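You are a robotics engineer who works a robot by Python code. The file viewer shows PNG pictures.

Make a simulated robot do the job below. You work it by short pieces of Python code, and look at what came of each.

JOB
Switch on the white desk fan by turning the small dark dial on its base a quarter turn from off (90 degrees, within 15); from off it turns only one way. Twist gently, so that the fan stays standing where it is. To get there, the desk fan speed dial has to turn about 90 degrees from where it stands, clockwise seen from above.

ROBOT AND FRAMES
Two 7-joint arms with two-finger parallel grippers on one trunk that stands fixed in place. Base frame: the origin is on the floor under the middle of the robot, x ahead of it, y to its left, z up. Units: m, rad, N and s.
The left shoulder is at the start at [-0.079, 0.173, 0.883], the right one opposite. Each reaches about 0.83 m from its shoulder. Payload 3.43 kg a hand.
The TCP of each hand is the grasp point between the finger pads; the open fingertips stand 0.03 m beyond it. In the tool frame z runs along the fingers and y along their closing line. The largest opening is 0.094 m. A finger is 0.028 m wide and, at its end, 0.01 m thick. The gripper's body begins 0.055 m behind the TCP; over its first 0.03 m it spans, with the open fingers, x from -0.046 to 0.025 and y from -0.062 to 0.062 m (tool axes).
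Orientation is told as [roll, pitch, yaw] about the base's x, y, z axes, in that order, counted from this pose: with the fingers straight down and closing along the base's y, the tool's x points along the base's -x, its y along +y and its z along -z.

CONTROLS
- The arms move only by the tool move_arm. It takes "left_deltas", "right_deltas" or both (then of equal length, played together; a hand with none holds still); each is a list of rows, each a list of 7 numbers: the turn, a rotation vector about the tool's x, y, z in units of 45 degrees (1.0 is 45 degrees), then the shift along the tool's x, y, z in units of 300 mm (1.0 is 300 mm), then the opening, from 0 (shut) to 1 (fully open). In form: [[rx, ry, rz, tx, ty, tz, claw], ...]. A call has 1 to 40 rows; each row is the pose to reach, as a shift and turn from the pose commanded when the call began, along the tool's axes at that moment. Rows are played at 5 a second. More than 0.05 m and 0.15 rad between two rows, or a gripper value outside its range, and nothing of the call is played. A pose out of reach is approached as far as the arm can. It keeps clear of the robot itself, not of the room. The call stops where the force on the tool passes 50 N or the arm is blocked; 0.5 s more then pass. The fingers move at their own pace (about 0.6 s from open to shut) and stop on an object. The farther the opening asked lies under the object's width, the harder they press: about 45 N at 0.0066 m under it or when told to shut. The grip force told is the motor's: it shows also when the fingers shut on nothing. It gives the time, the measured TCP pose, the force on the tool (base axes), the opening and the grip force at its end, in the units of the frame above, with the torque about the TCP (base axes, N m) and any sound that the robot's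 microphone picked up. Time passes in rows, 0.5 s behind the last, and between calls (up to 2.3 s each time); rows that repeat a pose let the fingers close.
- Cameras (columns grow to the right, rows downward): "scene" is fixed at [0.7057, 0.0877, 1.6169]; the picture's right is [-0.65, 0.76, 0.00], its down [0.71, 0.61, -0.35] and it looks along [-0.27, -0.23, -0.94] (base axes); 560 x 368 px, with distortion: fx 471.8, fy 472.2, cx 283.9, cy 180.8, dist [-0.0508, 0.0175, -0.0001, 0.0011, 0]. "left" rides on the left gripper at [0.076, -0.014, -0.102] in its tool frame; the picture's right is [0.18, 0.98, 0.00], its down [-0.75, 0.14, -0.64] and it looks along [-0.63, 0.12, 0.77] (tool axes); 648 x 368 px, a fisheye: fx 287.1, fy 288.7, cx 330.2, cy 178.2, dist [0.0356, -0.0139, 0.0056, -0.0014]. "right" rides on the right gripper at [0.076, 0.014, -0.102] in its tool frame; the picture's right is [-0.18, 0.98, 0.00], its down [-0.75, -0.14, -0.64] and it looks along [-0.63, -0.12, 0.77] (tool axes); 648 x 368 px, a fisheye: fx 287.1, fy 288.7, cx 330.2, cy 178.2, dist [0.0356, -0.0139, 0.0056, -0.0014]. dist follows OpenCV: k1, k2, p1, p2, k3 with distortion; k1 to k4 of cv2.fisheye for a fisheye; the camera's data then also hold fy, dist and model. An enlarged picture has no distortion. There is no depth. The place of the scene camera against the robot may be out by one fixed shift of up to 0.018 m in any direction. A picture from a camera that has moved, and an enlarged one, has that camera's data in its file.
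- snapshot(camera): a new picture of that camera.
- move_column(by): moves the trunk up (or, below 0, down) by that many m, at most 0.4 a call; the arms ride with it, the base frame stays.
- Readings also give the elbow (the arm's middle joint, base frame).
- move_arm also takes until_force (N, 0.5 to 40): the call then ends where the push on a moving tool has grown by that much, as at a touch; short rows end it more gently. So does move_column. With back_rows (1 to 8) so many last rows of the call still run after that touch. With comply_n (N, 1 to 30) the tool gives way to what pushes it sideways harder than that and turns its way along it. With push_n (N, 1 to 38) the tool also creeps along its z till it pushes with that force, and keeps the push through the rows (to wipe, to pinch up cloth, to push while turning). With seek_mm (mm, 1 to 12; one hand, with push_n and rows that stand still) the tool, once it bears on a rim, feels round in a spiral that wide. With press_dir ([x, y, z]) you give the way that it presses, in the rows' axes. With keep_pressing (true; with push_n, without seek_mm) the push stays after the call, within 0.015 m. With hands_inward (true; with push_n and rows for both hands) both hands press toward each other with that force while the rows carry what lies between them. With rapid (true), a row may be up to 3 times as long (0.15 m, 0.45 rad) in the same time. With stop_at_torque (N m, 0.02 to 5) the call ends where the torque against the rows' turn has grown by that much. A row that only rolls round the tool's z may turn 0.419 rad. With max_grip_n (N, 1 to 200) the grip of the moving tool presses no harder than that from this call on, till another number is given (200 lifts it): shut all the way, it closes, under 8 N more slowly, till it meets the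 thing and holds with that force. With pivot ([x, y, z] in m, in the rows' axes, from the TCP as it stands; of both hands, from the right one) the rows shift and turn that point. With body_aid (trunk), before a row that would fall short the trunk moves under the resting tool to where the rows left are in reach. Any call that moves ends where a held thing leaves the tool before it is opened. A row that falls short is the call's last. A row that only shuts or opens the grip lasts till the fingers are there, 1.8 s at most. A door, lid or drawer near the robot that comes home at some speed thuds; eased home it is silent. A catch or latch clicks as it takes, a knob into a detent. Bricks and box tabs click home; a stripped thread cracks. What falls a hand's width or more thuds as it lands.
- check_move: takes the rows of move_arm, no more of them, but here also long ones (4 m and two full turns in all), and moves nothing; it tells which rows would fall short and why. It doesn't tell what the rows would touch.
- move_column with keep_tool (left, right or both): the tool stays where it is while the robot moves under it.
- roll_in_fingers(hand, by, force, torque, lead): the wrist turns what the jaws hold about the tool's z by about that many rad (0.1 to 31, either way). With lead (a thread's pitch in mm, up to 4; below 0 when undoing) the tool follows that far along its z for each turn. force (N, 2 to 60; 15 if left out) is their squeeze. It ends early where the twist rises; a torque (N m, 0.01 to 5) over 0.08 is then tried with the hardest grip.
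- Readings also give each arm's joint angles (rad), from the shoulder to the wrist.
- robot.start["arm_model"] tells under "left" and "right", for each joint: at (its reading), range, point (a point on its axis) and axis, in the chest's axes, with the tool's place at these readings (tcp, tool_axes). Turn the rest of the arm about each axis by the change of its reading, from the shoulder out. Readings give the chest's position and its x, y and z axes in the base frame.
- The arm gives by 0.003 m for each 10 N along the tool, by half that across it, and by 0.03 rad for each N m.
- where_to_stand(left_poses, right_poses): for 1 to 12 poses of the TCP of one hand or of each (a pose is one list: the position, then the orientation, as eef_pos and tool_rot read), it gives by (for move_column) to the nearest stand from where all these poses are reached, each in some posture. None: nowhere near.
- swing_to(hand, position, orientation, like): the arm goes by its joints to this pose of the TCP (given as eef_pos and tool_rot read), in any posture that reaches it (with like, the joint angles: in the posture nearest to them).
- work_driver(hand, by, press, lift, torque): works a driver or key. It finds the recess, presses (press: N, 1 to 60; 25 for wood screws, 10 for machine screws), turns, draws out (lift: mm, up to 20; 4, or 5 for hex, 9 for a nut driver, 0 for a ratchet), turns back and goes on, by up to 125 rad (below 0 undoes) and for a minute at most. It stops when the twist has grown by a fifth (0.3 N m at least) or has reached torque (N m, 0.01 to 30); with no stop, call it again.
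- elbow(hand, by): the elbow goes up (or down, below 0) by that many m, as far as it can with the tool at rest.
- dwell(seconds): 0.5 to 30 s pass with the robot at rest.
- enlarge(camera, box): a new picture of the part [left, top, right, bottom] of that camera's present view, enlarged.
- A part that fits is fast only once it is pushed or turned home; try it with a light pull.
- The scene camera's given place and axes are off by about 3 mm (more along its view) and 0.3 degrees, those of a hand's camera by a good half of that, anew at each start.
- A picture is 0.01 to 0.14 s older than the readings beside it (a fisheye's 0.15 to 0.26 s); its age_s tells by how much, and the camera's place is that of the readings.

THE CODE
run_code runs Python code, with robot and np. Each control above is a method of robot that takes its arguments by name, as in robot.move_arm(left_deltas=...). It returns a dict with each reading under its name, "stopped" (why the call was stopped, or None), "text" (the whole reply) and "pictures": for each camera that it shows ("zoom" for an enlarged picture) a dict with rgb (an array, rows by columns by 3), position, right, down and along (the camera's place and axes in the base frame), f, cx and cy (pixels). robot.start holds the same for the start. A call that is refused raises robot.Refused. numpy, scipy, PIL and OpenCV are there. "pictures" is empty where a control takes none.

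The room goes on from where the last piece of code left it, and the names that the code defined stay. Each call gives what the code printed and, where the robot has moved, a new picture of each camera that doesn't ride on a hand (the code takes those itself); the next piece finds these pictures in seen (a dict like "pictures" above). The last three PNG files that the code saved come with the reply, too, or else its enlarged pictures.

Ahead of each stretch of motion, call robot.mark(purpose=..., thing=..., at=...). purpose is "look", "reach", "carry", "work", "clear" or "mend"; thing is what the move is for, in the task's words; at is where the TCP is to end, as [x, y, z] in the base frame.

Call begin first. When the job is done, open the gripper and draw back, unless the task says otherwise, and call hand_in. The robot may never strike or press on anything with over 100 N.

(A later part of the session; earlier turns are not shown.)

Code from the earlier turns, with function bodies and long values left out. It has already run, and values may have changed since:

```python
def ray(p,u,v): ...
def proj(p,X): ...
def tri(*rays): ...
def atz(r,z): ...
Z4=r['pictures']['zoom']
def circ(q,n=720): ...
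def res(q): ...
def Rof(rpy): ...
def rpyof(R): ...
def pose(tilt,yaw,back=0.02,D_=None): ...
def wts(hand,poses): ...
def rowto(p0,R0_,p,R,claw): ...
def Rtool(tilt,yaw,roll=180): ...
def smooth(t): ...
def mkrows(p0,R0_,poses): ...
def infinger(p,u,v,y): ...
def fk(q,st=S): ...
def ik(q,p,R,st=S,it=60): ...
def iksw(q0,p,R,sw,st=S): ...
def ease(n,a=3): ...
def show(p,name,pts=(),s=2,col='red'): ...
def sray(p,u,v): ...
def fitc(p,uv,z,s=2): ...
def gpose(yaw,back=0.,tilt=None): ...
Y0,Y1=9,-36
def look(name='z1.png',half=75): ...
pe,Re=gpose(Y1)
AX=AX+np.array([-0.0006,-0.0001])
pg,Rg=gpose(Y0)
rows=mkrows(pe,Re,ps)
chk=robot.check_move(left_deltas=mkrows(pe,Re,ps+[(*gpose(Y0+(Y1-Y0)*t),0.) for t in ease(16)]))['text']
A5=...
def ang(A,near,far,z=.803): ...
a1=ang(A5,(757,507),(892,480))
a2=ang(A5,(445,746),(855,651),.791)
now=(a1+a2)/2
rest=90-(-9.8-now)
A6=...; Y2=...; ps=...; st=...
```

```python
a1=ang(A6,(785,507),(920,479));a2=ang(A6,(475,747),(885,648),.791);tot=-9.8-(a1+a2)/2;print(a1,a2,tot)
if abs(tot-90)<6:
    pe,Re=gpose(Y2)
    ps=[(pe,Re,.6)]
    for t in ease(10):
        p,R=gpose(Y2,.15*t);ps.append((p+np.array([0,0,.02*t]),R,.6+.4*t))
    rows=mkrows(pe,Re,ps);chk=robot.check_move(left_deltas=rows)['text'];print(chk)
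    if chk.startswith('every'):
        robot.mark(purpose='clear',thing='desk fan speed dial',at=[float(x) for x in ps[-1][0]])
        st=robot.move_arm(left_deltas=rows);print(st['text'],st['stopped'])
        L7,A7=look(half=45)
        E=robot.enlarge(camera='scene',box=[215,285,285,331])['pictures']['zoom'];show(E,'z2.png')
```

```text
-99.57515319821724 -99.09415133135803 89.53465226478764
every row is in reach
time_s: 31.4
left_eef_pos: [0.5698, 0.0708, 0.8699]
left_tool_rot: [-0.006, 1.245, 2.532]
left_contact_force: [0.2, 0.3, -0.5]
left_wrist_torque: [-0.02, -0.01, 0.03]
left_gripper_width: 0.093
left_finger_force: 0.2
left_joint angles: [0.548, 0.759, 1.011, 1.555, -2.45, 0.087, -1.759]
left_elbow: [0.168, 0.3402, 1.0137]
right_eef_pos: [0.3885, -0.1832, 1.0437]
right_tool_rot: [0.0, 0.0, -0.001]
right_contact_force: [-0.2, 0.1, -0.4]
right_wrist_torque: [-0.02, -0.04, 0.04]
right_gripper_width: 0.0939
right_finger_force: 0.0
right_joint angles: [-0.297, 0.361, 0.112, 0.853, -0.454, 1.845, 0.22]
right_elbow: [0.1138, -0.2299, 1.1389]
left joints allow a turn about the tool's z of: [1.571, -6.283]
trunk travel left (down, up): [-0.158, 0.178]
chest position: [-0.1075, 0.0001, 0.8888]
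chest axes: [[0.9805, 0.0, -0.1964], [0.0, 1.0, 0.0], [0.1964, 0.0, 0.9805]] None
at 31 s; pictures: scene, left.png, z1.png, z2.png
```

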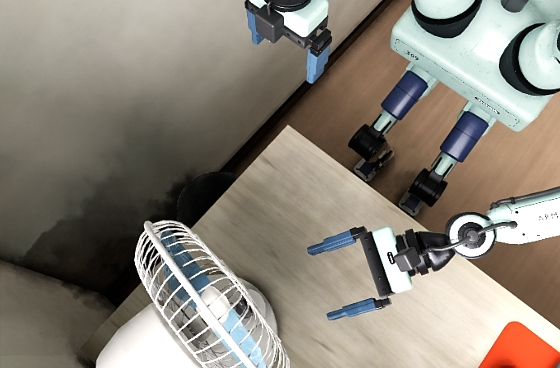

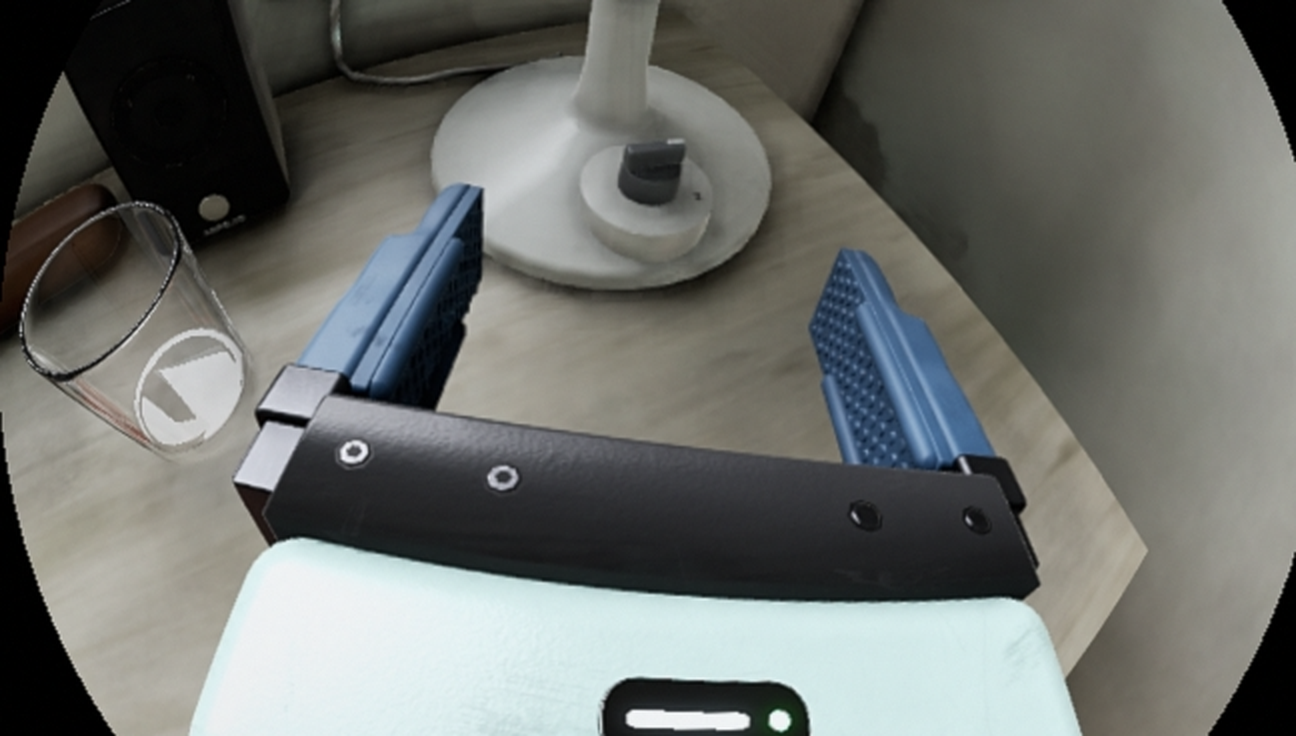

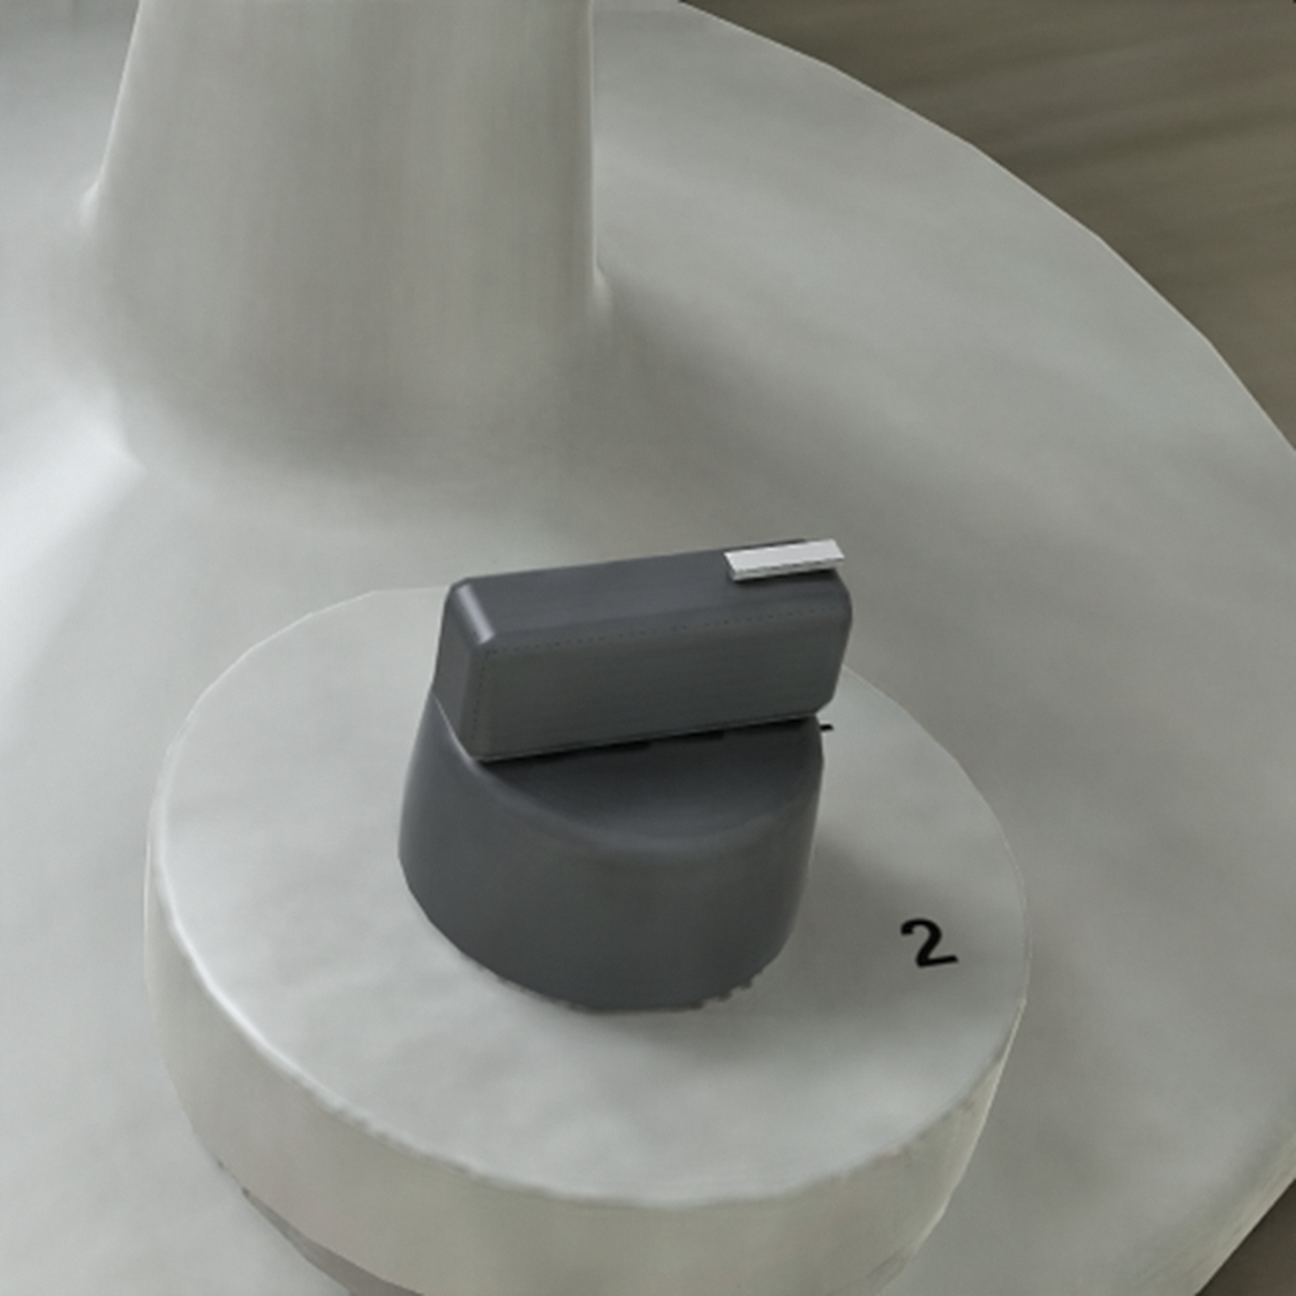

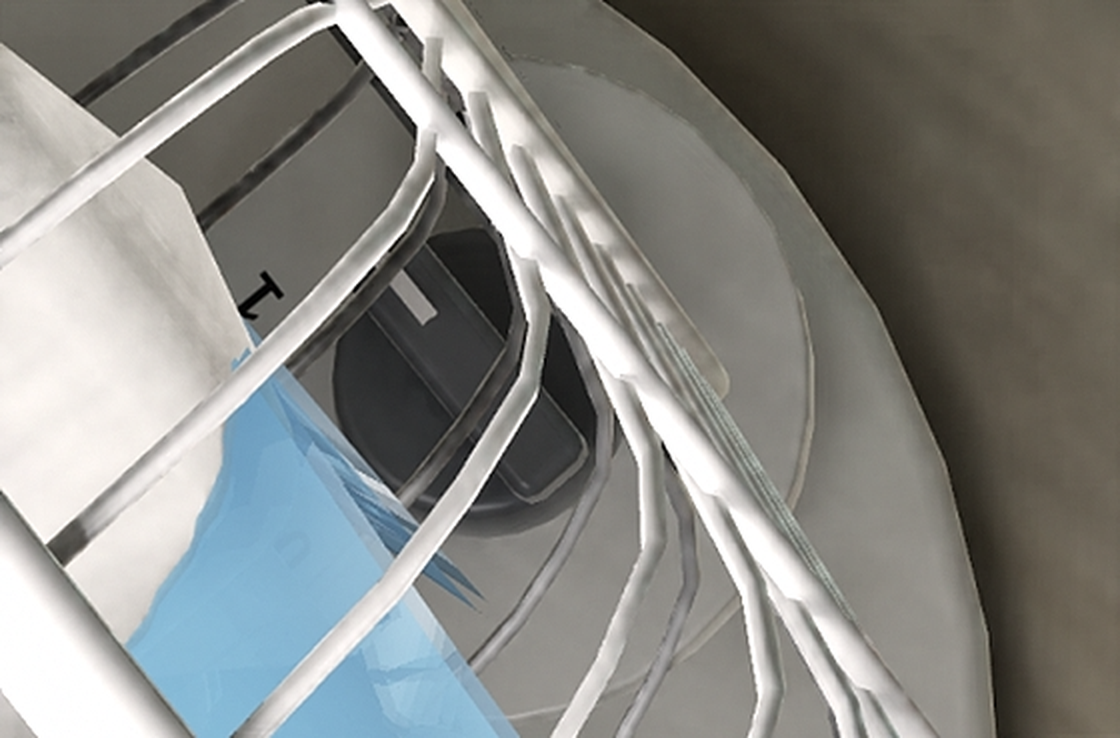

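```python
print('hand cam',-9.8-ang(A7,(480,759),(815,713),.791))
print('scene',ang(Z4,(503,273),(335,412))-ang(E,(580,435),(425,245)))
```

```text
hand cam 89.48661562801865
scene 88.53771279841663
at 31 s; pictures: none, as the robot has not moved
```

Request:
hand_in()

```text
Handed in.
```

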